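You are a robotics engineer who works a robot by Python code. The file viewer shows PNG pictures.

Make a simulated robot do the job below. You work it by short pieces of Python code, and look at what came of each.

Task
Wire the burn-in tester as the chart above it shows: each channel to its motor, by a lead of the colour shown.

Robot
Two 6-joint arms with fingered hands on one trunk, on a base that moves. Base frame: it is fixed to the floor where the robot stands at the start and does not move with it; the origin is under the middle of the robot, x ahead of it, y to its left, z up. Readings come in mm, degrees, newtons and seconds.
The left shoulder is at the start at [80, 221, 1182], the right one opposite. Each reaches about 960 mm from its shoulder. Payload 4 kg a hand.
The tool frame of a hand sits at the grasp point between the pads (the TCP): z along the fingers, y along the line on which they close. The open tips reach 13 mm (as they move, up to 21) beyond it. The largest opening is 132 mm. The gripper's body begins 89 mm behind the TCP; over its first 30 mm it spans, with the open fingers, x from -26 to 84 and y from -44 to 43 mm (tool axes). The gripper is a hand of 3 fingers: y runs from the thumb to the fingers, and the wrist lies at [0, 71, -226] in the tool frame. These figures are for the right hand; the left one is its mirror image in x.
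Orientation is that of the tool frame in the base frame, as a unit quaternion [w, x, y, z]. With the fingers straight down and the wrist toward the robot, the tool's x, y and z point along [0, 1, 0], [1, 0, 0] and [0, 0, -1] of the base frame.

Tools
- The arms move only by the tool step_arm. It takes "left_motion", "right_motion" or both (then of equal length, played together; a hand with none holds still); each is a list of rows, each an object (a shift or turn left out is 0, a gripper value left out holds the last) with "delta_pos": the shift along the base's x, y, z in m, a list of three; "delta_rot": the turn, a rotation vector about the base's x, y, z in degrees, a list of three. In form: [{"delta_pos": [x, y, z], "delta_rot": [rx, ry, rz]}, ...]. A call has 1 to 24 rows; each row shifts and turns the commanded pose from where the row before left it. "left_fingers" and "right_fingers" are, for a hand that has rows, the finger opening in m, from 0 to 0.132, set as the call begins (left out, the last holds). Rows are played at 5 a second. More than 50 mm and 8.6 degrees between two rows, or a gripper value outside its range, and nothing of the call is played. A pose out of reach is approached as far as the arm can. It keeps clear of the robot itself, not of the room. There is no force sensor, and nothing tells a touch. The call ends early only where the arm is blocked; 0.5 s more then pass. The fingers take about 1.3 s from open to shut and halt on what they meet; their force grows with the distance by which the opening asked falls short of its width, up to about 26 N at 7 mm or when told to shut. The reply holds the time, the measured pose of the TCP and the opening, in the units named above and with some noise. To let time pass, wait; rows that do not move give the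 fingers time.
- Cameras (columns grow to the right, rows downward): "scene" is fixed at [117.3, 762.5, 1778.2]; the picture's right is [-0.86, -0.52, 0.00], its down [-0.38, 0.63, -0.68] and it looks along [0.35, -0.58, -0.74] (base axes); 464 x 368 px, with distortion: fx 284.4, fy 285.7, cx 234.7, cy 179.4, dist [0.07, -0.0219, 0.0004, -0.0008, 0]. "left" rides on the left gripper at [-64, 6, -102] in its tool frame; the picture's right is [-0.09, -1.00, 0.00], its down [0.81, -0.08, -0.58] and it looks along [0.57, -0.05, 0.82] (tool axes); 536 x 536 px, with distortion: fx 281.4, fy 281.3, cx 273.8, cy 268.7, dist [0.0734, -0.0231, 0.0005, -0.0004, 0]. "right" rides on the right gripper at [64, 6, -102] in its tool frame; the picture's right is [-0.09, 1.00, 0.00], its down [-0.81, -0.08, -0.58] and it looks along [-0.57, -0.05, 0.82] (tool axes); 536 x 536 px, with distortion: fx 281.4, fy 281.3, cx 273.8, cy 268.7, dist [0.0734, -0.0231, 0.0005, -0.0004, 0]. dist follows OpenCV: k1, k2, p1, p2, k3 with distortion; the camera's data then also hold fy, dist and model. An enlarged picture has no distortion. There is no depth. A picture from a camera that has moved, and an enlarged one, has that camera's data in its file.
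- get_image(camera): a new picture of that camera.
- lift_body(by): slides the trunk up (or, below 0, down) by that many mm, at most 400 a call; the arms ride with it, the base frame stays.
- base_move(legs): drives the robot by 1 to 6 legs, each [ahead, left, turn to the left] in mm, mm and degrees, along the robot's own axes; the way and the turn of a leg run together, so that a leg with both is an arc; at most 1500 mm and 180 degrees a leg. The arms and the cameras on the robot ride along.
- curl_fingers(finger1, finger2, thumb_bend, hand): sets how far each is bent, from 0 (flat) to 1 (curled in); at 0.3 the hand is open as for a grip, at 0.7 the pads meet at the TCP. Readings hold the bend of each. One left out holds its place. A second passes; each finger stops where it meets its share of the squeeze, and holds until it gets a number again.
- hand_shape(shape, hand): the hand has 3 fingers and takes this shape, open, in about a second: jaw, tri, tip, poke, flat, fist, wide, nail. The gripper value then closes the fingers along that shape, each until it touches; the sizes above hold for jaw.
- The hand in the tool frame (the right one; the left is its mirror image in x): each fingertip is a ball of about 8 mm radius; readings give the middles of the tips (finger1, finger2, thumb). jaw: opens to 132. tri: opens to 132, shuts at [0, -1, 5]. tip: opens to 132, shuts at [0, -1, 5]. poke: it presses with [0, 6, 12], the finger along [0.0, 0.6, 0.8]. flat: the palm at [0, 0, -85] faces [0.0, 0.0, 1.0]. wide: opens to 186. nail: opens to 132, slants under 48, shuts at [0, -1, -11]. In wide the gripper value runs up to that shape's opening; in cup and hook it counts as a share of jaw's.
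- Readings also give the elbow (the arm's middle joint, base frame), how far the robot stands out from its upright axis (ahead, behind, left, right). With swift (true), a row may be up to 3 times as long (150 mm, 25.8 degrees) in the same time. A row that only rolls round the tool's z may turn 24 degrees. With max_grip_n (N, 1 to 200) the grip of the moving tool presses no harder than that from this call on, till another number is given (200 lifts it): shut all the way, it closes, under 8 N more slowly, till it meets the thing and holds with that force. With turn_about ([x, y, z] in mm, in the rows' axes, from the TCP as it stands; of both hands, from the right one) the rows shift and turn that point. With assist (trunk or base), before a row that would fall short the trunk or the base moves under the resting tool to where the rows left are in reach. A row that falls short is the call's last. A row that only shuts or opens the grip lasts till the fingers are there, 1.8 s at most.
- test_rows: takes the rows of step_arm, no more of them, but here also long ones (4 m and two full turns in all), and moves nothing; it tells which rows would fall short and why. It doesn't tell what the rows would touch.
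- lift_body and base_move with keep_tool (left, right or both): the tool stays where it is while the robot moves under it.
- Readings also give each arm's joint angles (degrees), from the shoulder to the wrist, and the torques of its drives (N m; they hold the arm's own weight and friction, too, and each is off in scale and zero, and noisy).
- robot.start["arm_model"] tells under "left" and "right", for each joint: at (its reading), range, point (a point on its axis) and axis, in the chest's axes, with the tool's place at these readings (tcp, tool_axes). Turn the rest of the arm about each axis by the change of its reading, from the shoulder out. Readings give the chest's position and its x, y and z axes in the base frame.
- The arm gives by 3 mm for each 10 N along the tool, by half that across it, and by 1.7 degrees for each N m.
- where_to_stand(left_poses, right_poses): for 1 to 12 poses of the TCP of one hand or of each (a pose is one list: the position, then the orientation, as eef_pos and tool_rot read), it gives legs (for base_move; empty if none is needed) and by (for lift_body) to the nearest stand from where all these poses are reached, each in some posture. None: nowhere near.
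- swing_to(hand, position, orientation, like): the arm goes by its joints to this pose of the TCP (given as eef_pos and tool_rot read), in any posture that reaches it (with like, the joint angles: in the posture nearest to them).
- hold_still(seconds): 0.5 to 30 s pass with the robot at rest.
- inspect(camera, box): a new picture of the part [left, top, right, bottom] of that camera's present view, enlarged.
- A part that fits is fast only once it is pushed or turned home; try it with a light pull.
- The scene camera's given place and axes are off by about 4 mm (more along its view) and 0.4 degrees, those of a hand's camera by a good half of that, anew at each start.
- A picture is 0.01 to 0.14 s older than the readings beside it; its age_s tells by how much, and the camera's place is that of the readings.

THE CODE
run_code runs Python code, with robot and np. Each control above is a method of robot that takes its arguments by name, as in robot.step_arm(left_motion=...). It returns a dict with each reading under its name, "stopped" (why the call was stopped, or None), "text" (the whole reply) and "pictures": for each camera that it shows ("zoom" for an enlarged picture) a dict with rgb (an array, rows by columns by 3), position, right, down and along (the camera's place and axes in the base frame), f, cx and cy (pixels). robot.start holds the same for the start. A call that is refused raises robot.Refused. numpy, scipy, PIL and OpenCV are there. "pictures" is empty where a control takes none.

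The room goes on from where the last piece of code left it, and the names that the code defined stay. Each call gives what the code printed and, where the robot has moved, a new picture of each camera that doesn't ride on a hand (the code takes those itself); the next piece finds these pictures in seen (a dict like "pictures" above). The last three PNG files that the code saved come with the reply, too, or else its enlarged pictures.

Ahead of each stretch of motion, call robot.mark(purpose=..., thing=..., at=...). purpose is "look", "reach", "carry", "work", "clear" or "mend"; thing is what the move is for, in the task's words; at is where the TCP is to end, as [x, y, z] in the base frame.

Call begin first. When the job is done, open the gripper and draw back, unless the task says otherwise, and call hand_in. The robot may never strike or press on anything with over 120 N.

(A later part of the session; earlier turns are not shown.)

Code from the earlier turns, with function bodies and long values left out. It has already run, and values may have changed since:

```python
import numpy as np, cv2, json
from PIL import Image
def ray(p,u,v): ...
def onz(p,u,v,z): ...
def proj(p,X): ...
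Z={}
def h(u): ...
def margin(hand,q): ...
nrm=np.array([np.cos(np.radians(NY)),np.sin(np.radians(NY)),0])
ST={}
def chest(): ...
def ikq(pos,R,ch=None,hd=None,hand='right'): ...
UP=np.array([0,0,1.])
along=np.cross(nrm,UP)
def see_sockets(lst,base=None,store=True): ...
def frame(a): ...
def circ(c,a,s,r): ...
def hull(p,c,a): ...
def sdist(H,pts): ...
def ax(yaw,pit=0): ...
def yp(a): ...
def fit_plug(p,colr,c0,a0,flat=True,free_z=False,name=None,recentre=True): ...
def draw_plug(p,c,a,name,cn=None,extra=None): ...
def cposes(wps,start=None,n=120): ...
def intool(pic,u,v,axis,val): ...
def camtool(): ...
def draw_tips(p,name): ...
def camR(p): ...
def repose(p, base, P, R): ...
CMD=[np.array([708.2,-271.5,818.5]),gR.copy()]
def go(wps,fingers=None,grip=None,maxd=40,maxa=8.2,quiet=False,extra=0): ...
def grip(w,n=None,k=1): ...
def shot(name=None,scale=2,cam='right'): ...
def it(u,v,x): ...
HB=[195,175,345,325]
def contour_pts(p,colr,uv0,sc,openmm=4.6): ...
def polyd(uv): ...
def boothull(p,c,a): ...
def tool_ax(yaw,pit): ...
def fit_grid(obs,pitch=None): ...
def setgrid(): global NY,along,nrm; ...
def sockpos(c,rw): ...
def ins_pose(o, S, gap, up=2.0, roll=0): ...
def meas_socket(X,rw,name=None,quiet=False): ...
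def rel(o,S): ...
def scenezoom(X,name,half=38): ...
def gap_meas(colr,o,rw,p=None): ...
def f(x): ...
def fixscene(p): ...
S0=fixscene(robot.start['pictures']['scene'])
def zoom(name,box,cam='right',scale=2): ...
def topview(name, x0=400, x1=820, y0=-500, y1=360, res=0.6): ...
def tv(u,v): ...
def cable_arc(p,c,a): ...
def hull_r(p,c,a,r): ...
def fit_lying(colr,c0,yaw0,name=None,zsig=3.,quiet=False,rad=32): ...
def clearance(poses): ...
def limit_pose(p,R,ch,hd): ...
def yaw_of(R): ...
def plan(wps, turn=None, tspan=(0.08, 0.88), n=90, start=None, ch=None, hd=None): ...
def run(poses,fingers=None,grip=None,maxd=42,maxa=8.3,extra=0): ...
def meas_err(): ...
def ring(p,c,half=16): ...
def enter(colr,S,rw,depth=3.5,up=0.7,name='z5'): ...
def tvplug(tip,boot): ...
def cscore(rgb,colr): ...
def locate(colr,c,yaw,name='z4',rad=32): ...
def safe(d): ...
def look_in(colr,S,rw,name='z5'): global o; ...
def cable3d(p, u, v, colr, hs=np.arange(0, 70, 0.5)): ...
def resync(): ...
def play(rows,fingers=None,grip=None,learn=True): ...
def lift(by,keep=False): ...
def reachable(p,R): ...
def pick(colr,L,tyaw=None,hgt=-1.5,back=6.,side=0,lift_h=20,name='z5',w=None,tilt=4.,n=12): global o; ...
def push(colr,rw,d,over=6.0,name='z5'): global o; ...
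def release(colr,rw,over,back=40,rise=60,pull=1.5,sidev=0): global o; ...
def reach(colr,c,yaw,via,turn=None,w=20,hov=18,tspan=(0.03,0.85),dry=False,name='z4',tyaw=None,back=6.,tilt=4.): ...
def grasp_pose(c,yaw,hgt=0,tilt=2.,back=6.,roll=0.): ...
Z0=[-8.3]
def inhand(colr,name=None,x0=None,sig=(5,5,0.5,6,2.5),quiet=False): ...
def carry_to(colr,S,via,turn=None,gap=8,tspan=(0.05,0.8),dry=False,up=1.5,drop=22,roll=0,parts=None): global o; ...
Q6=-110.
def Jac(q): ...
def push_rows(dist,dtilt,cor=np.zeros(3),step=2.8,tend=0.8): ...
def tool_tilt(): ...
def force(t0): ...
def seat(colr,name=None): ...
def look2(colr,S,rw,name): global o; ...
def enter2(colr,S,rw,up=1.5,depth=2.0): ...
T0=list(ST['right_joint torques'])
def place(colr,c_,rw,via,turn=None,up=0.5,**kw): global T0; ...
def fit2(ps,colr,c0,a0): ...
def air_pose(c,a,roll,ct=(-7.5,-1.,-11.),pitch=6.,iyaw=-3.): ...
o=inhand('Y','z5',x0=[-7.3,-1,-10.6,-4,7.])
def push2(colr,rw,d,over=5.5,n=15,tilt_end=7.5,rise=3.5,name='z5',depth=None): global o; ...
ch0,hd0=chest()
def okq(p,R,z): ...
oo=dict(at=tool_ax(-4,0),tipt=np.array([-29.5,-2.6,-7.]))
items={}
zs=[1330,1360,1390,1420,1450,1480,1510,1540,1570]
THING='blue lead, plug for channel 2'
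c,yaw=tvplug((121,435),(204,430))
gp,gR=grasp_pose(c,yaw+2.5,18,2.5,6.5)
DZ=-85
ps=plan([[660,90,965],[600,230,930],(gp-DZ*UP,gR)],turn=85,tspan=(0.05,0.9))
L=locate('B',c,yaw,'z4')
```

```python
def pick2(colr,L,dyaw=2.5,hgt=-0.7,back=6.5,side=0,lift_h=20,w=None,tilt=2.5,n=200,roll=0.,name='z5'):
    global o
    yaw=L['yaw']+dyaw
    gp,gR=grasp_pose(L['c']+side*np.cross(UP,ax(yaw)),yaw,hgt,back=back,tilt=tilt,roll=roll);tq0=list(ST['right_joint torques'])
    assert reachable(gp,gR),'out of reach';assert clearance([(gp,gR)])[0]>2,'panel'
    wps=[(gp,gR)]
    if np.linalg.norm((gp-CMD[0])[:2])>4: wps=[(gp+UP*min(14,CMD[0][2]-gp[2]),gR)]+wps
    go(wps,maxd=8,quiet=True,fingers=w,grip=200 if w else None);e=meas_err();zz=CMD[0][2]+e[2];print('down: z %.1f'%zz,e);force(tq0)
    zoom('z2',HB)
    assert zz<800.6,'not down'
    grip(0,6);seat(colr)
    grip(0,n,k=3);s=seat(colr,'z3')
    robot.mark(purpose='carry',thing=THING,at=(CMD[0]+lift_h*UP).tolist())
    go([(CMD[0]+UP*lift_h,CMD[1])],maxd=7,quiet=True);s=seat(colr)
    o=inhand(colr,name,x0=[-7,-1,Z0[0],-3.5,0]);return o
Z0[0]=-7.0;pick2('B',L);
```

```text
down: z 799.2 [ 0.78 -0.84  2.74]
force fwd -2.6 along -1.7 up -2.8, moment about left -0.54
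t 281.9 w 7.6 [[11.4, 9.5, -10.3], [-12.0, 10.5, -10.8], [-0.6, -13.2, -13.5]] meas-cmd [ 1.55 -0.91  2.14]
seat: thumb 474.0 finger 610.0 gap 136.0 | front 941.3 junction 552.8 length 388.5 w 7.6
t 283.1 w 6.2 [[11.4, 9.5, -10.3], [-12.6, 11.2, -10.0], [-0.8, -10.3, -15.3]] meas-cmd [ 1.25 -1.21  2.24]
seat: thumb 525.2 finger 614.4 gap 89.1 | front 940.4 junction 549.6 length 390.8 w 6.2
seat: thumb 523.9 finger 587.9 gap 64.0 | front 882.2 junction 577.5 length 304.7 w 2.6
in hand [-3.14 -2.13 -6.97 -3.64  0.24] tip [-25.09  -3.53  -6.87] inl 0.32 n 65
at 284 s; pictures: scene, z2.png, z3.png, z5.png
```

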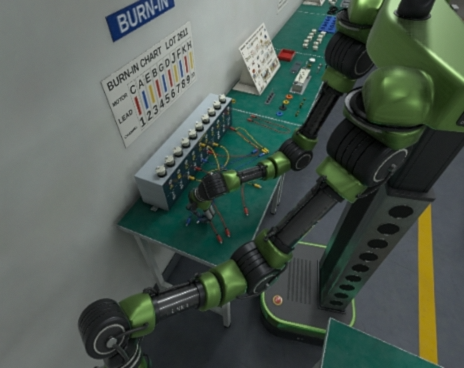

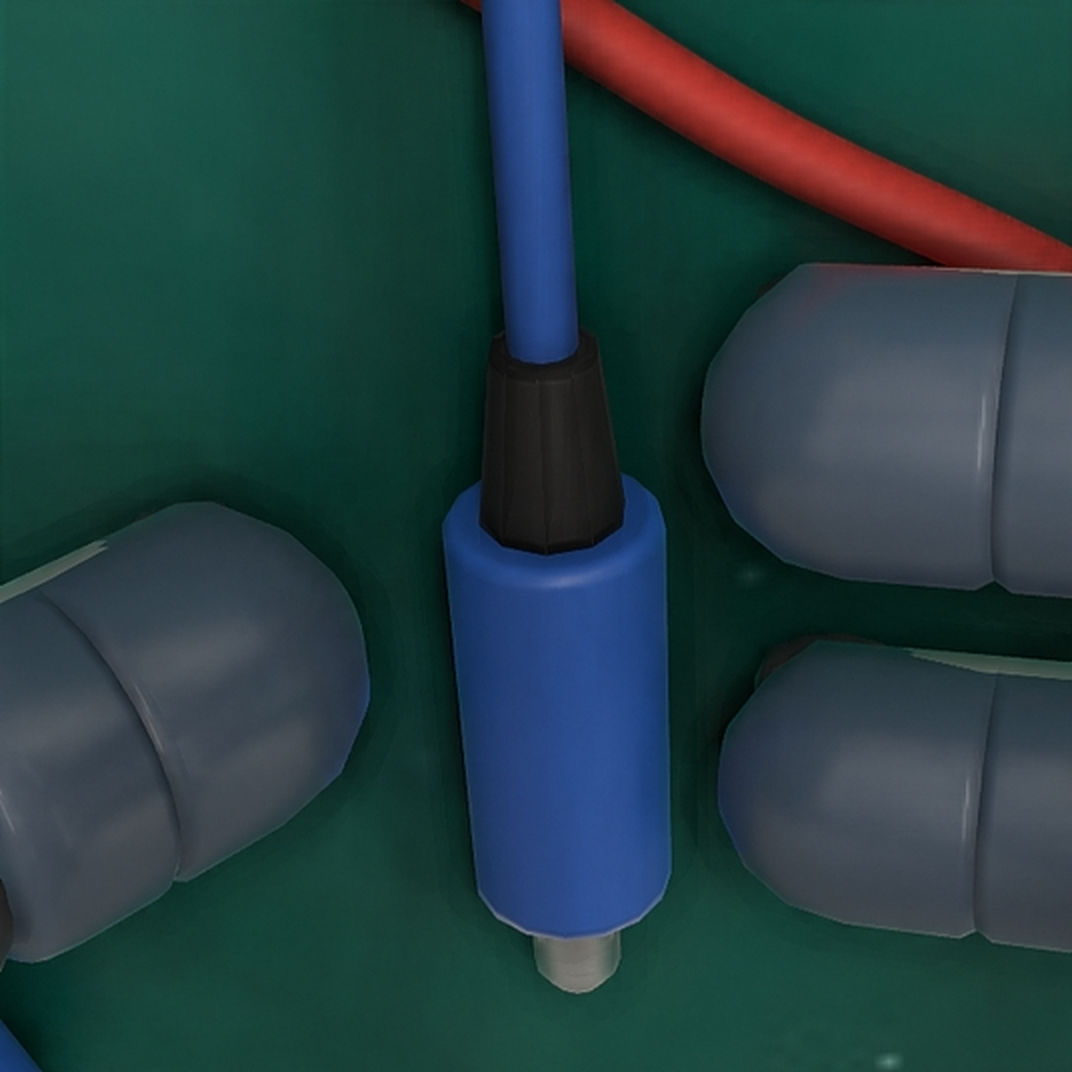

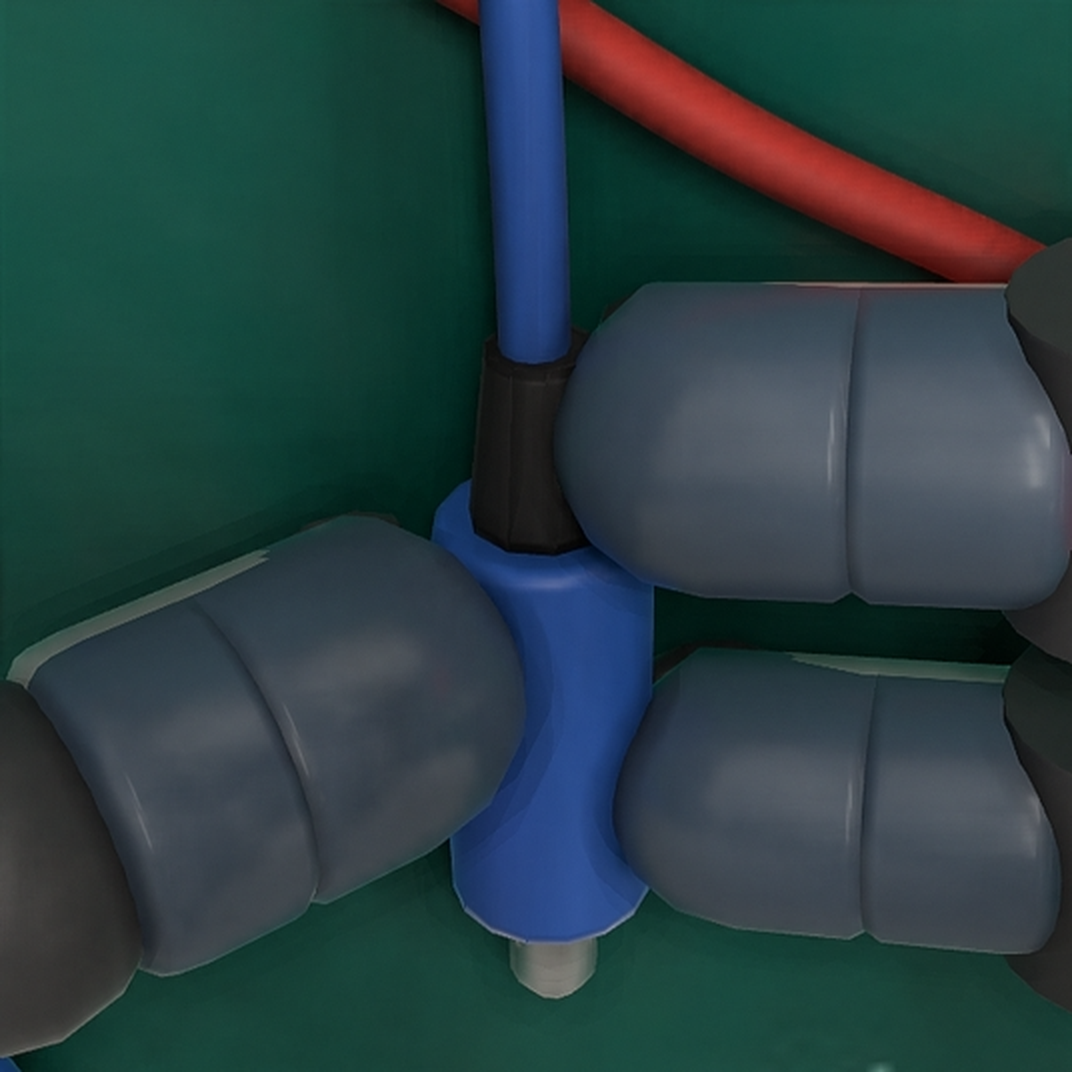

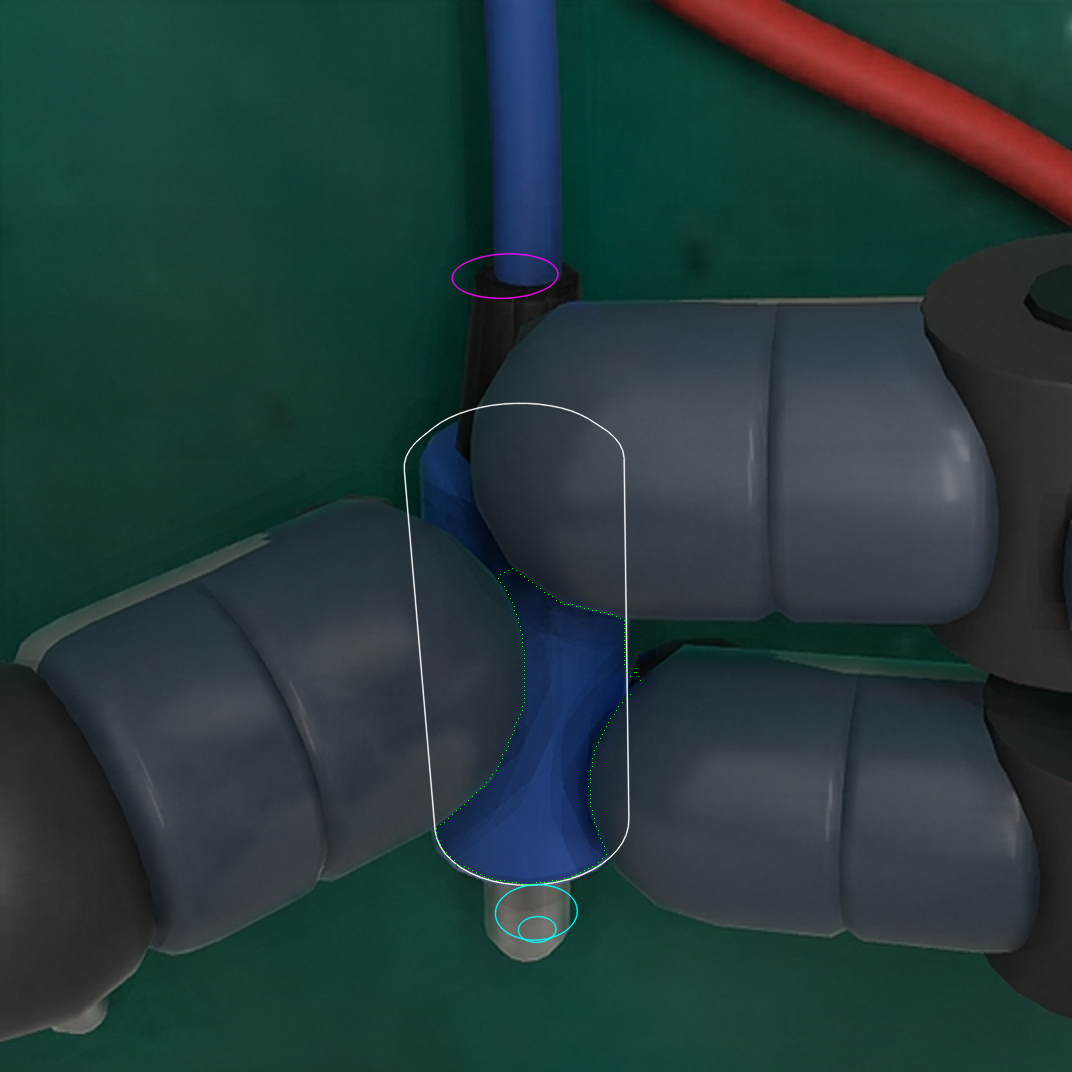

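```python
print(ST['right_fingertips'],ST['right_bend'],ST['time'])
s=seat('B','z4');r=robot.get_image(camera='right');print(r.get('time'),r['right_fingertips'] if 'right_fingertips' in r else '')
p=Z['z4']
# boot end centre, barrel front top, pin tip in the tool frame for several depths
for nm,uv in (('bootend',(527,275)),('pin end',(527,961)),('front edge',(530,884))):
    o_,d_=ray(p,h(uv[0]),h(uv[1]));ot=CMD[1].T@(o_-CMD[0]);dt=CMD[1].T@d_
    print(nm,[(ot+dt*(z-ot[2])/dt[2]).round(1).tolist() for z in (-9,-6,-3,0,3)])
X=CMD[0]+CMD[1]@np.array([-7,0,-5.]);uv=proj(S0,X)[0];q=robot.inspect(camera='scene',box=[int(uv[0]-20),int(uv[1]-20),int(uv[0]+20),int(uv[1]+12)])['pictures']['zoom']
Image.fromarray(q['rgb']).resize((1160,928),Image.LANCZOS).save('s1.png')
```

```text
[[12.5, 4.8, -12.8], [-12.6, 10.0, -10.4], [0.5, -9.7, -13.2]] [0.76, 0.74, 0.57] 284.4
seat: thumb 524.0 finger 587.9 gap 63.9 | front 882.2 junction 577.4 length 304.8 w 2.6
None 
bootend [[20.6, 0.6, -9.0], [19.2, 0.4, -6.0], [17.9, 0.2, -3.0], [16.6, 0.0, 0.0], [15.3, -0.2, 3.0]]
pin end [[-25.8, -4.2, -9.0], [-28.6, -4.5, -6.0], [-31.4, -4.9, -3.0], [-34.2, -5.2, 0.0], [-37.1, -5.5, 3.0]]
front edge [[-19.4, -3.3, -9.0], [-22.0, -3.7, -6.0], [-24.7, -4.0, -3.0], [-27.3, -4.3, 0.0], [-29.9, -4.6, 3.0]]
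at 284 s; pictures: z4.png, s1.png
```

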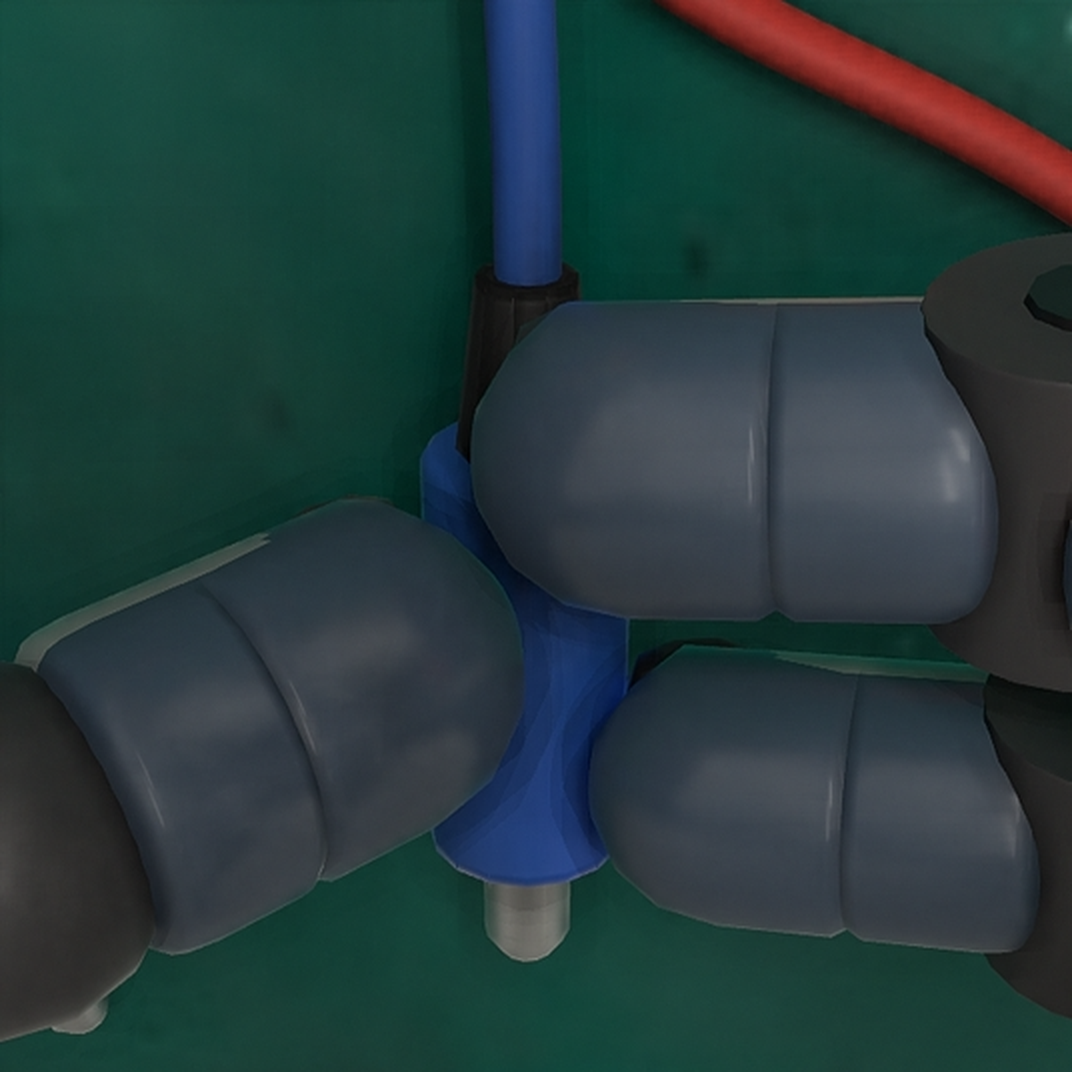

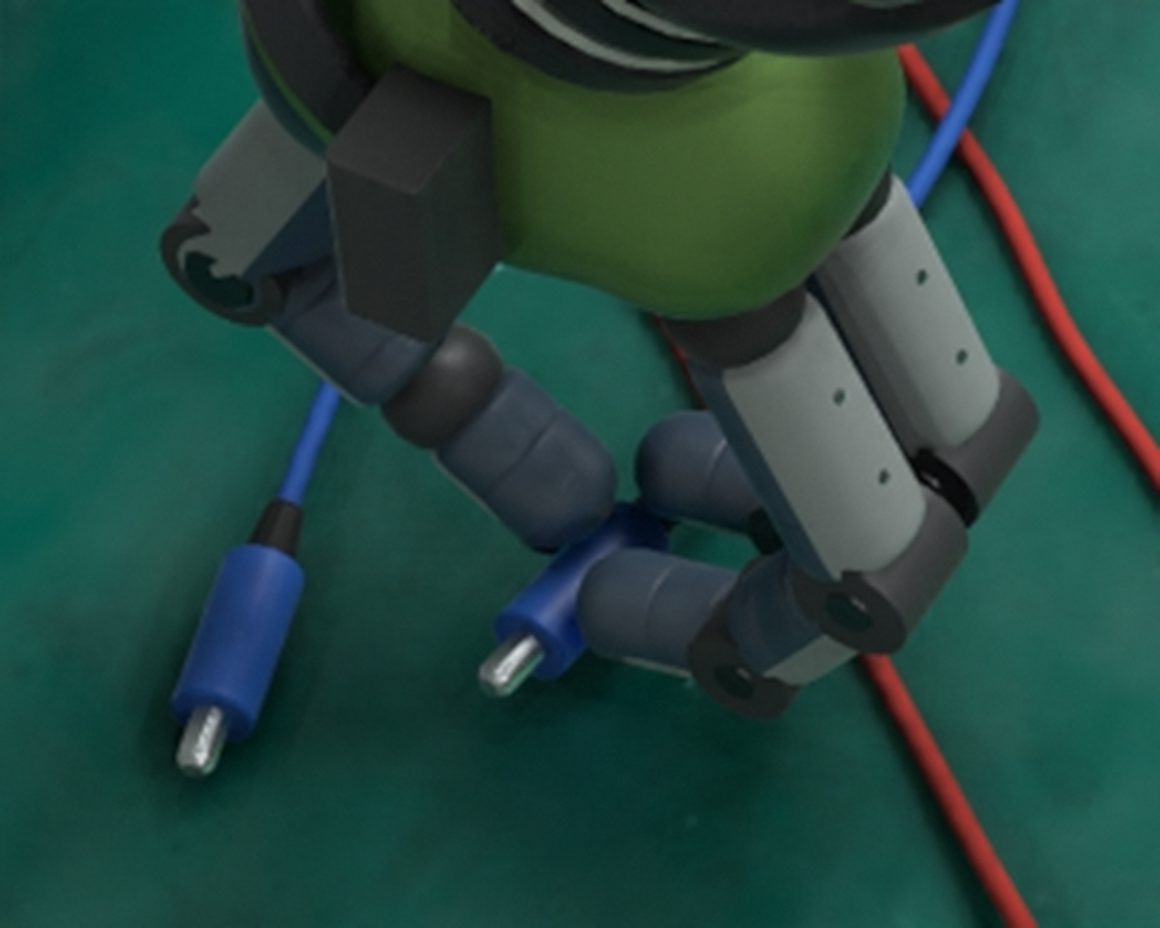

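```python
robot.mark(purpose='mend',thing=THING,at=(CMD[0]-20*UP).tolist())
go([(CMD[0]-UP*13.5,CMD[1])],maxd=7,quiet=True)
play([{'delta_pos':[0,0,0]}],17,200)
L=locate('B',L['c'],L['yaw'],'z4')
gp,gR=grasp_pose(L['c'],L['yaw']+3,-0.9,tilt=0.5,back=6.3,roll=-3.5);tq0=list(ST['right_joint torques'])
go([(gp,gR)],maxd=5);force(tq0);print(CMD[0][2]+meas_err()[2])
grip(0,6);s=seat('B','z3');force(tq0)
```

```text
lying [580.2  272.92 804.17] yaw 89.3 dr 0.06 inl 0.87 n 232 in tool [-5.3  -2.04 -0.98]
t 287.7 cmd [580.65 266.71 794.96] meas-cmd [ 1.85 -1.11  2.84] [0.31 0.01 0.39] w 17.5
force fwd 0.5 along 0.1 up -0.9, moment about left 0.13
797.5359408850045
t 288.6 w 5.8 [[11.7, 11.5, -10.8], [-12.0, 12.1, -9.8], [-0.3, -12.7, -10.5]] meas-cmd [-0.25  0.39  2.94]
seat: thumb 477.7 finger 631.8 gap 154.2 | front 924.1 junction 521.4 length 402.7 w 5.8
force fwd 2.7 along -0.5 up -4.4, moment about left 0.13
at 289 s; pictures: scene, z4.png, z3.png
```

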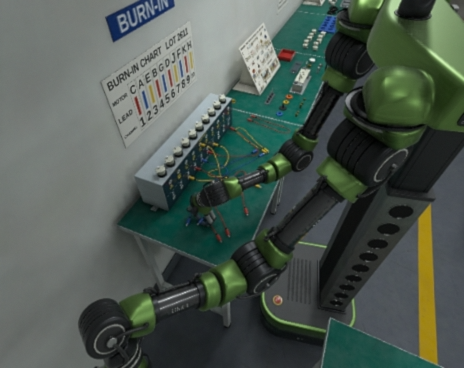

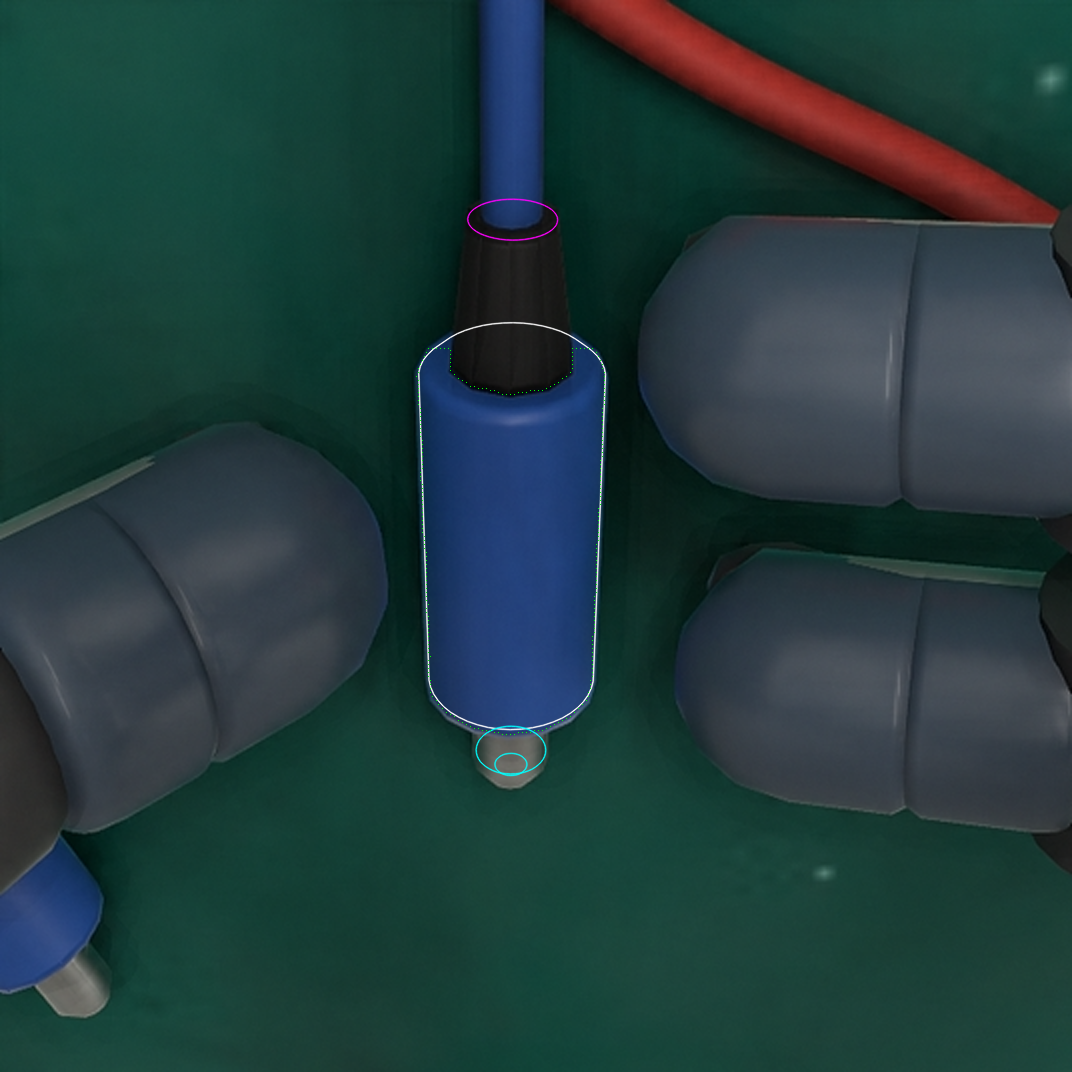

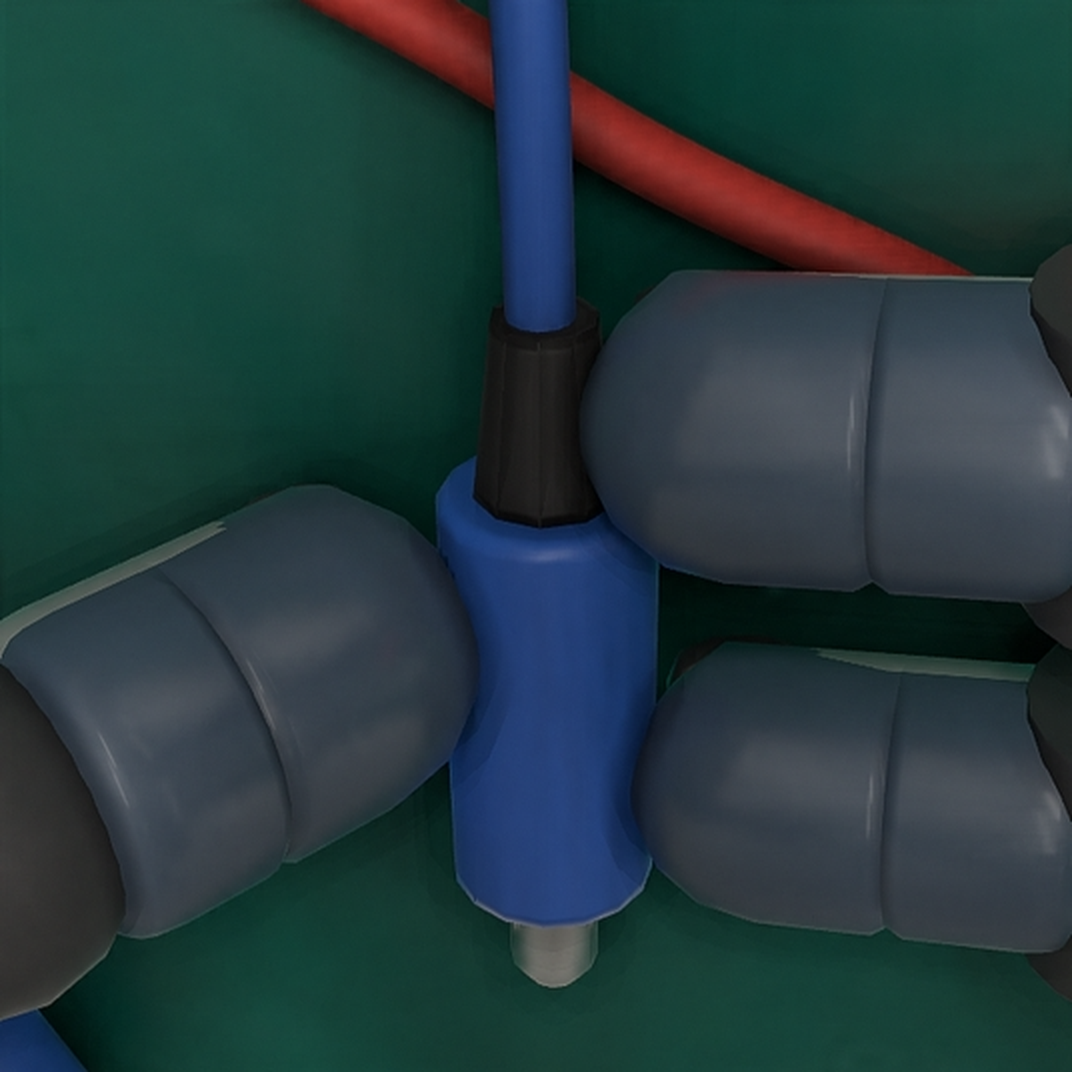

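```python
gp,gR=grasp_pose(L['c'],L['yaw']+3,-0.9,tilt=1.0,back=8.4,roll=-6.)
play([{'delta_pos':[0,0,0]}],14,200)
go([(gp+UP*4,gR),(gp,gR)],maxd=4);force(tq0);print(CMD[0][2]+meas_err()[2])
Z0[0]=-8.3;o=inhand('B',None,x0=[-7.5,-1,-8.3,-3.5,0])
grip(0,6);s=seat('B','z3');force(tq0)
robot.mark(purpose='carry',thing=THING,at=(CMD[0]+20*UP).tolist())
go([(CMD[0]+UP*20,CMD[1])],maxd=7,quiet=True);s=seat('B');o=inhand('B','z5',x0=o['x'])
```

```text
t 290.6 cmd [581.09 264.7  794.98] meas-cmd [ 0.11 -0.5   3.52] [0.32 0.15 0.28] w 13.1
force fwd 4.1 along -2.2 up -5.9, moment about left 0.62
798.8770288700159
in hand [-7.65 -0.5  -8.4  -2.76  0.33] tip [-29.63  -1.56  -8.27] inl 0.93 n 126
t 291.7 w 7.5 [[12.9, 11.0, -11.9], [-11.6, 11.1, -11.4], [0.4, -10.4, -13.0]] meas-cmd [ 0.11 -0.6   3.22]
seat: thumb 501.8 finger 633.8 gap 132.0 | front 957.9 junction 561.6 length 396.3 w 7.5
force fwd 0.3 along 2.3 up -2.1, moment about left -0.20
seat: thumb 502.1 finger 632.1 gap 130.0 | front 959.0 junction 557.3 length 401.7 w 6.8
in hand [-7.82 -0.33 -8.39 -6.34 -0.8 ] tip [-29.69  -2.76  -8.7 ] inl 0.94 n 127
at 293 s; pictures: scene, z3.png, z5.png
```

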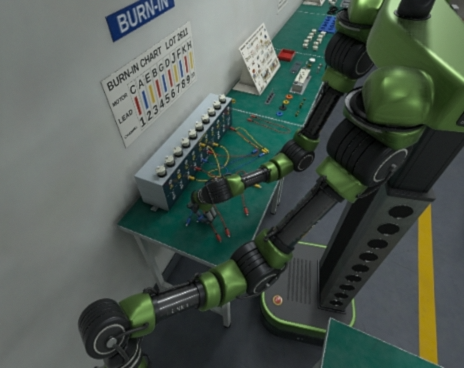

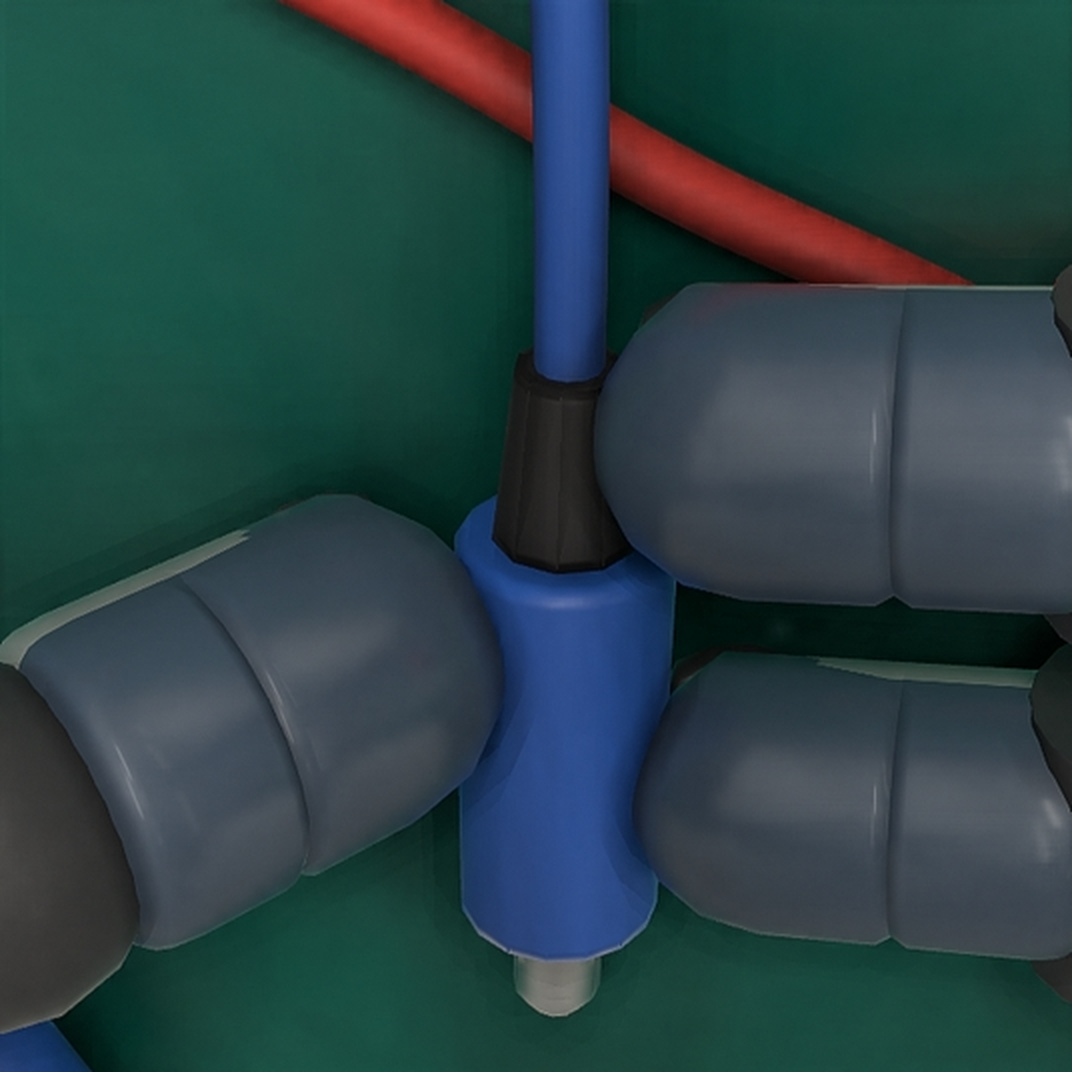

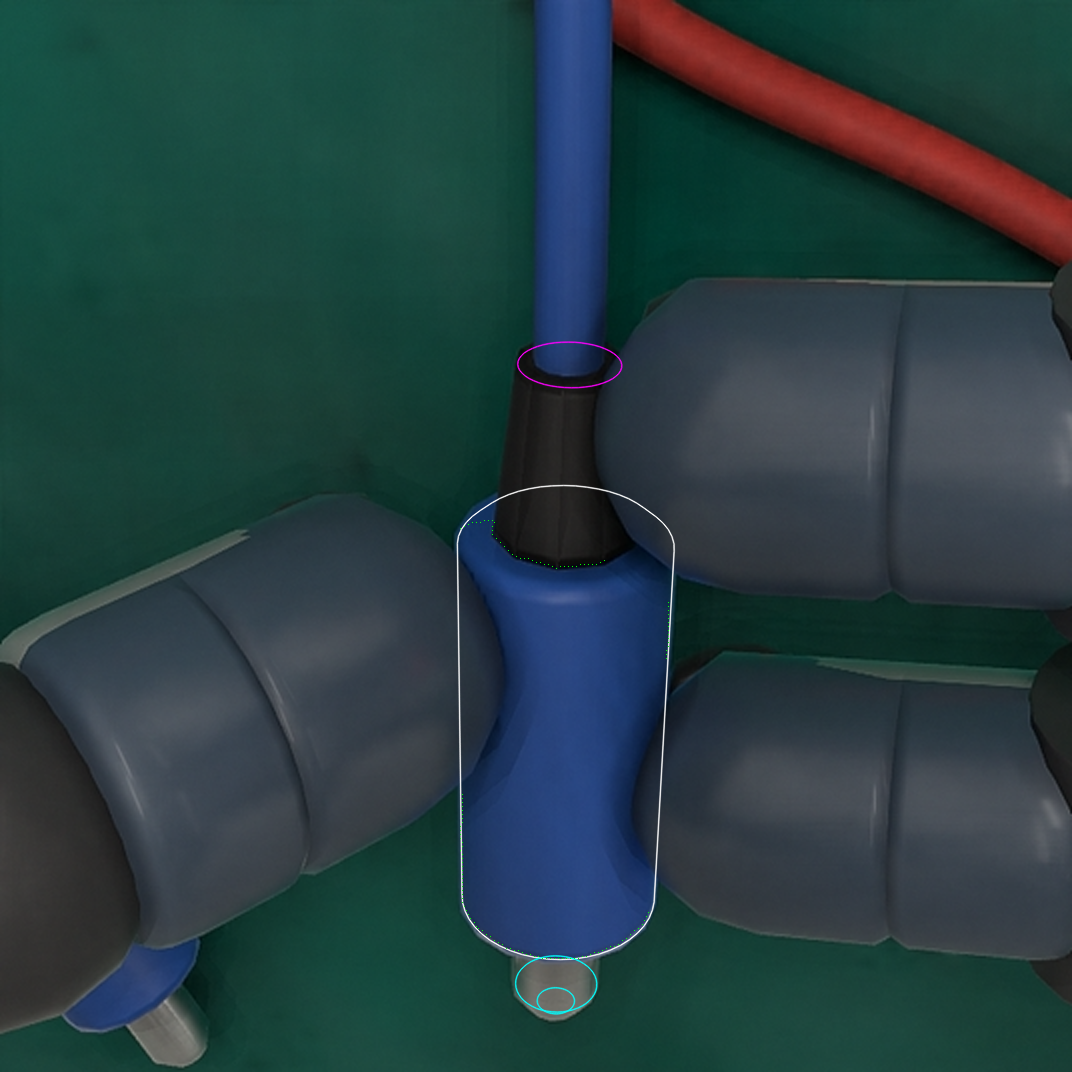

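```python
Z0[0]=-7.7
def enter2(colr,S,rw,up=1.5,depth=2.0,roll=0):
    go([ins_pose(o,S,2.5,up=up,roll=roll)],maxd=3,extra=1,quiet=True)
    S2,d=look2(colr,S,rw,'z4')
    assert abs(d@along)<2 and abs(d[2])<2,'off'
    go([ins_pose(o,S2,0.8,up=up,roll=roll),ins_pose(o,S2,-depth,up=up,roll=roll)],maxd=2.5,extra=1,quiet=True);force(T0)
    return look2(colr,S2,rw,'z3')
def place(colr,c_,rw,via,turn=None,up=0.5,roll=0,**kw):
    global T0
    S=sockpos(c_,rw);carry_to(colr,S,via,turn,up=up,gap=7,roll=roll,**kw);T0=list(ST['right_joint torques'])
    S,d=look_in(colr,S,rw,'z2');seat(colr)
    assert safe(d),'check'
    robot.mark(purpose='work',thing=THING,at=ins_pose(o,S,-9,roll=roll)[0].tolist())
    S2,d=enter2(colr,S,rw,up=up,roll=roll);print('tilt',tool_tilt());seat(colr);return d
d=place('B',2,0,[[630,235,850]],turn=-85,up=2.,roll=3,drop=10)
```

```text
in hand [-8.31 -0.36 -7.81 -6.64 -1.37] tip [-30.16  -2.91  -8.34] inl 0.94 n 124
plan: turn -78, margin 5 jump 2, most lean 7, end off 0.0, clearance 12, lowest 816 [ -25.   33.   58.  -34. -109.  -65.]
t 295.8 rows 14 [704.56 181.15 832.71] err [ 0.84 -0.69  0.25] w 7.0 [ -25.   34.   56.  -34. -108.  -65.] [0.22, 20.25, 0.0, 6.38, -0.38, -0.2, -0.06]
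in hand [-8.29 -0.44 -7.79 -6.41 -1.55] tip [-30.15  -2.89  -8.39] inl 0.94 n 126
socket moved fwd -3.02 along -0.99 up 0.34  r 9.396 n 508  on plane: along -1.22 up -2.53
tip rel socket: fwd -4.00 along 0.98 up -0.30 axis yaw/pitch 7.8 2.2
seat: thumb 504.6 finger 629.4 gap 124.8 | front 958.3 junction 557.4 length 401.0 w 7.0
in hand [-8.31 -0.42 -7.78 -6.38 -1.55] tip [-30.17  -2.86  -8.38] inl 0.93 n 125
socket moved fwd -0.45 along 0.73 up -0.45  r 9.158 n 463  on plane: along 0.71 up -0.90
tip rel socket: fwd -2.48 along -0.74 up 0.89 axis yaw/pitch 7.6 2.0
force fwd -6.3 along 4.3 up 2.7, moment about left -1.33
in hand [-8.31 -0.42 -7.7  -6.39 -1.55] tip [-30.17  -2.86  -8.29] inl 0.00 n 0
Traceback (most recent call last):
  File "code134", line 15, in <module>
    d=place('B',2,0,[[630,235,850]],turn=-85,up=2.,roll=3,drop=10)
  File "code134", line 14, in place
    S2,d=enter2(colr,S,rw,up=up,roll=roll);print('tilt',tool_tilt());seat(colr);return d
         ~~~~~~^^^^^^^^^^^^^^^^^^^^^^^^^^^
  File "code134", line 7, in enter2
    return look2(colr,S2,rw,'z3')
  File "code109", line 5, in look2
    zoom(name,HB);shot('r2');raise RuntimeError('plug not as expected in hand')
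                             ^^^^^^^^^^^^^^^^^^^^^^^^^^^^^^^^^^^^^^^^^^^^^^^^^^
RuntimeError: plug not as expected in hand
at 298 s; pictures: scene, z4.png, z3.png, r2.png
```

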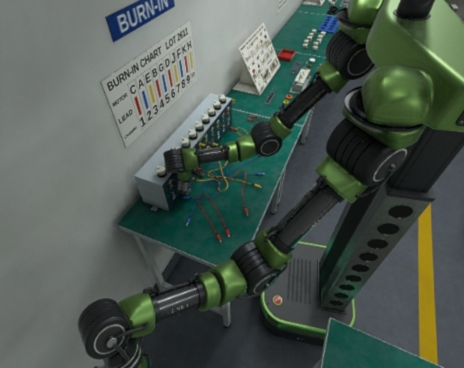

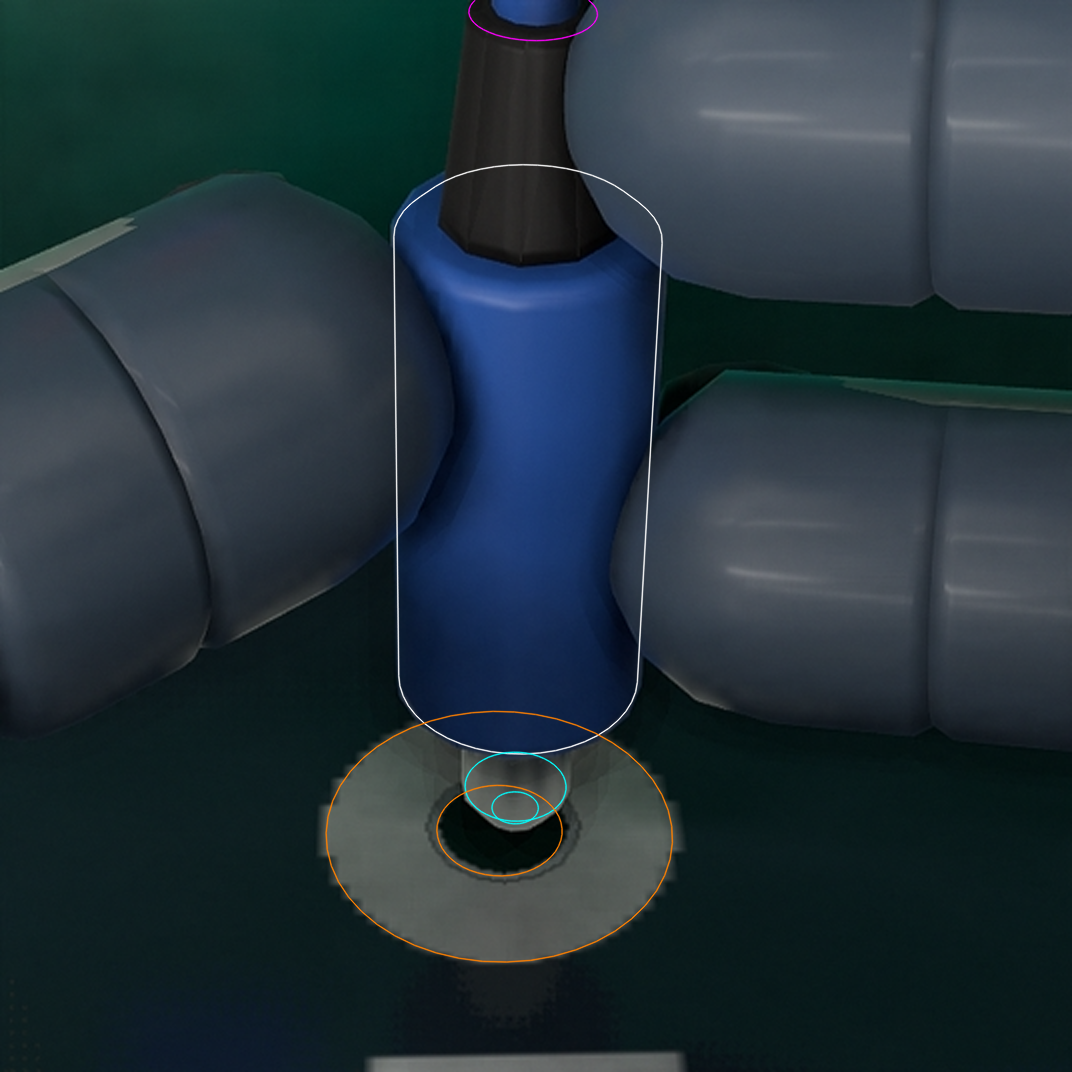

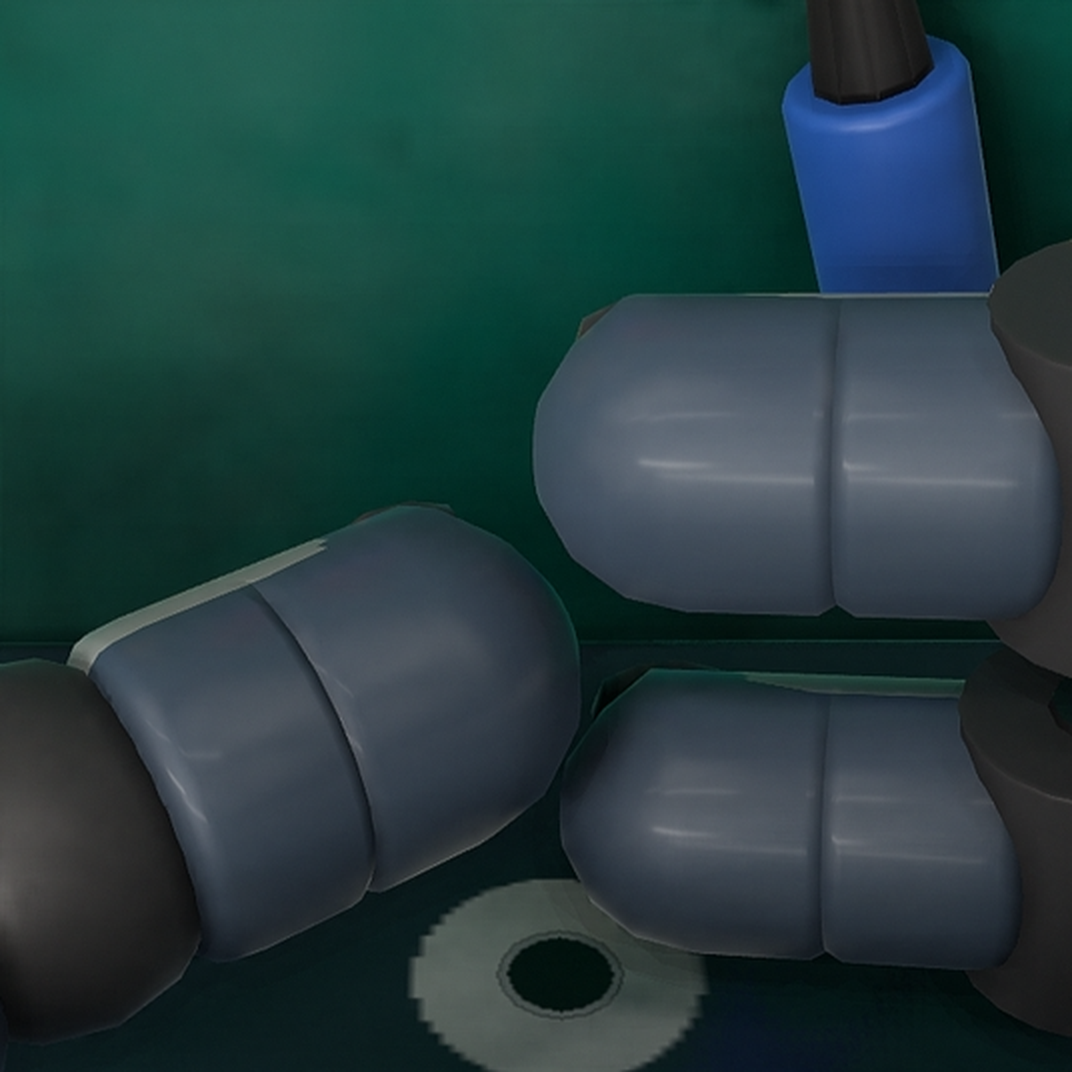

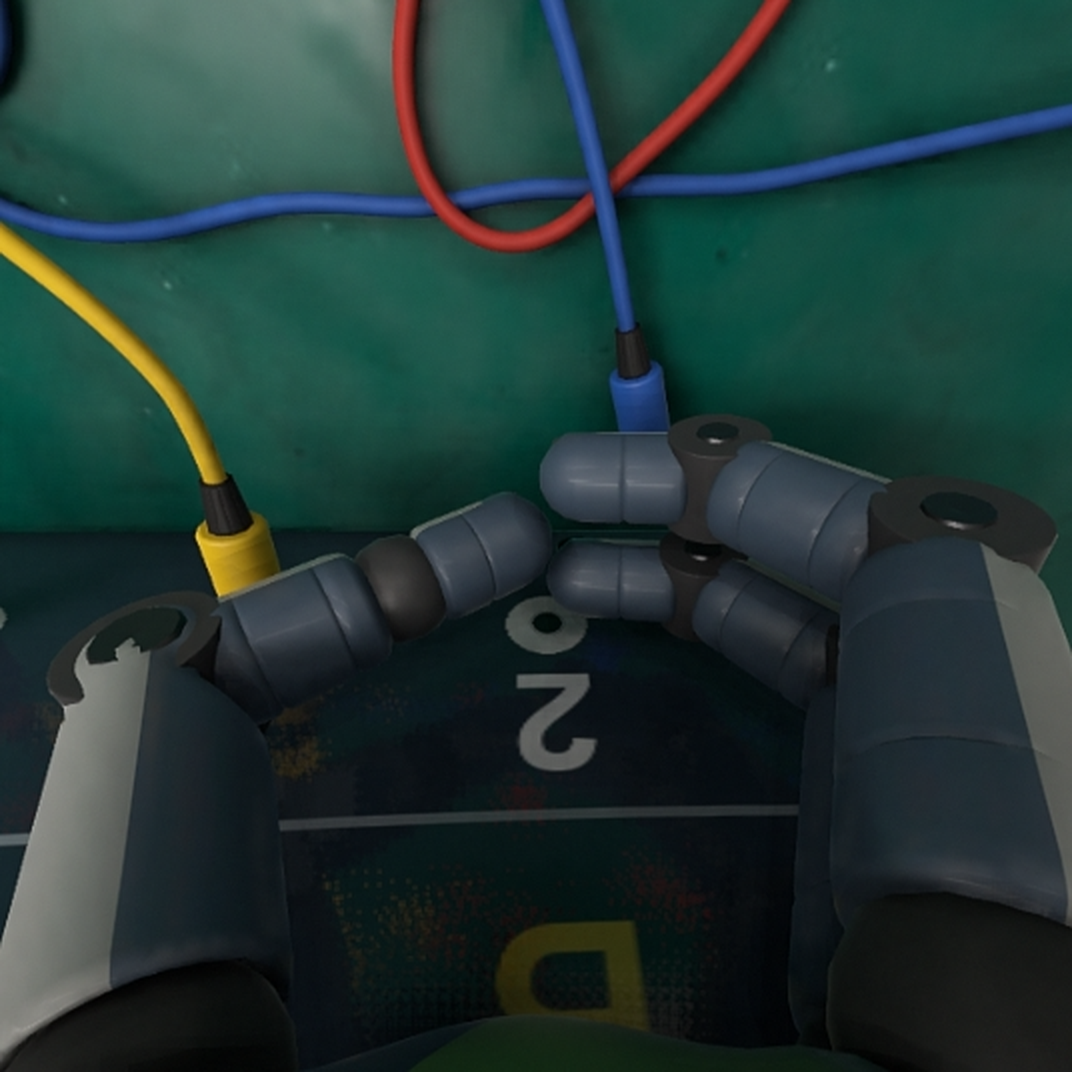

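```python
m=meas_socket(sockpos(2,0),0);print(m)
tip=CMD[0]+CMD[1]@np.array([-30.17,-2.86,-8.38]);d=tip-m[0];print('tip would be at: fwd %.2f along %.2f up %.2f'%(d@nrm,d@along,d[2]))
print(meas_err())
b=shot();X=onz(b,h(640),h(415),805.5);print(X);topview('top',res=0.55)
```

```text
socket moved fwd -3.96 along -0.36 up 0.07  r 9.514 n 474  on plane: along -0.62 up -4.01
(array([737.42, 186.12, 841.47]), array([741.32, 186.9 , 837.39]), 474)
tip would be at: fwd 2.95 along 0.07 up -0.62
[1.25 0.29 0.37]
[699.53 205.21 805.5 ]
at 298 s; pictures: top.png
```

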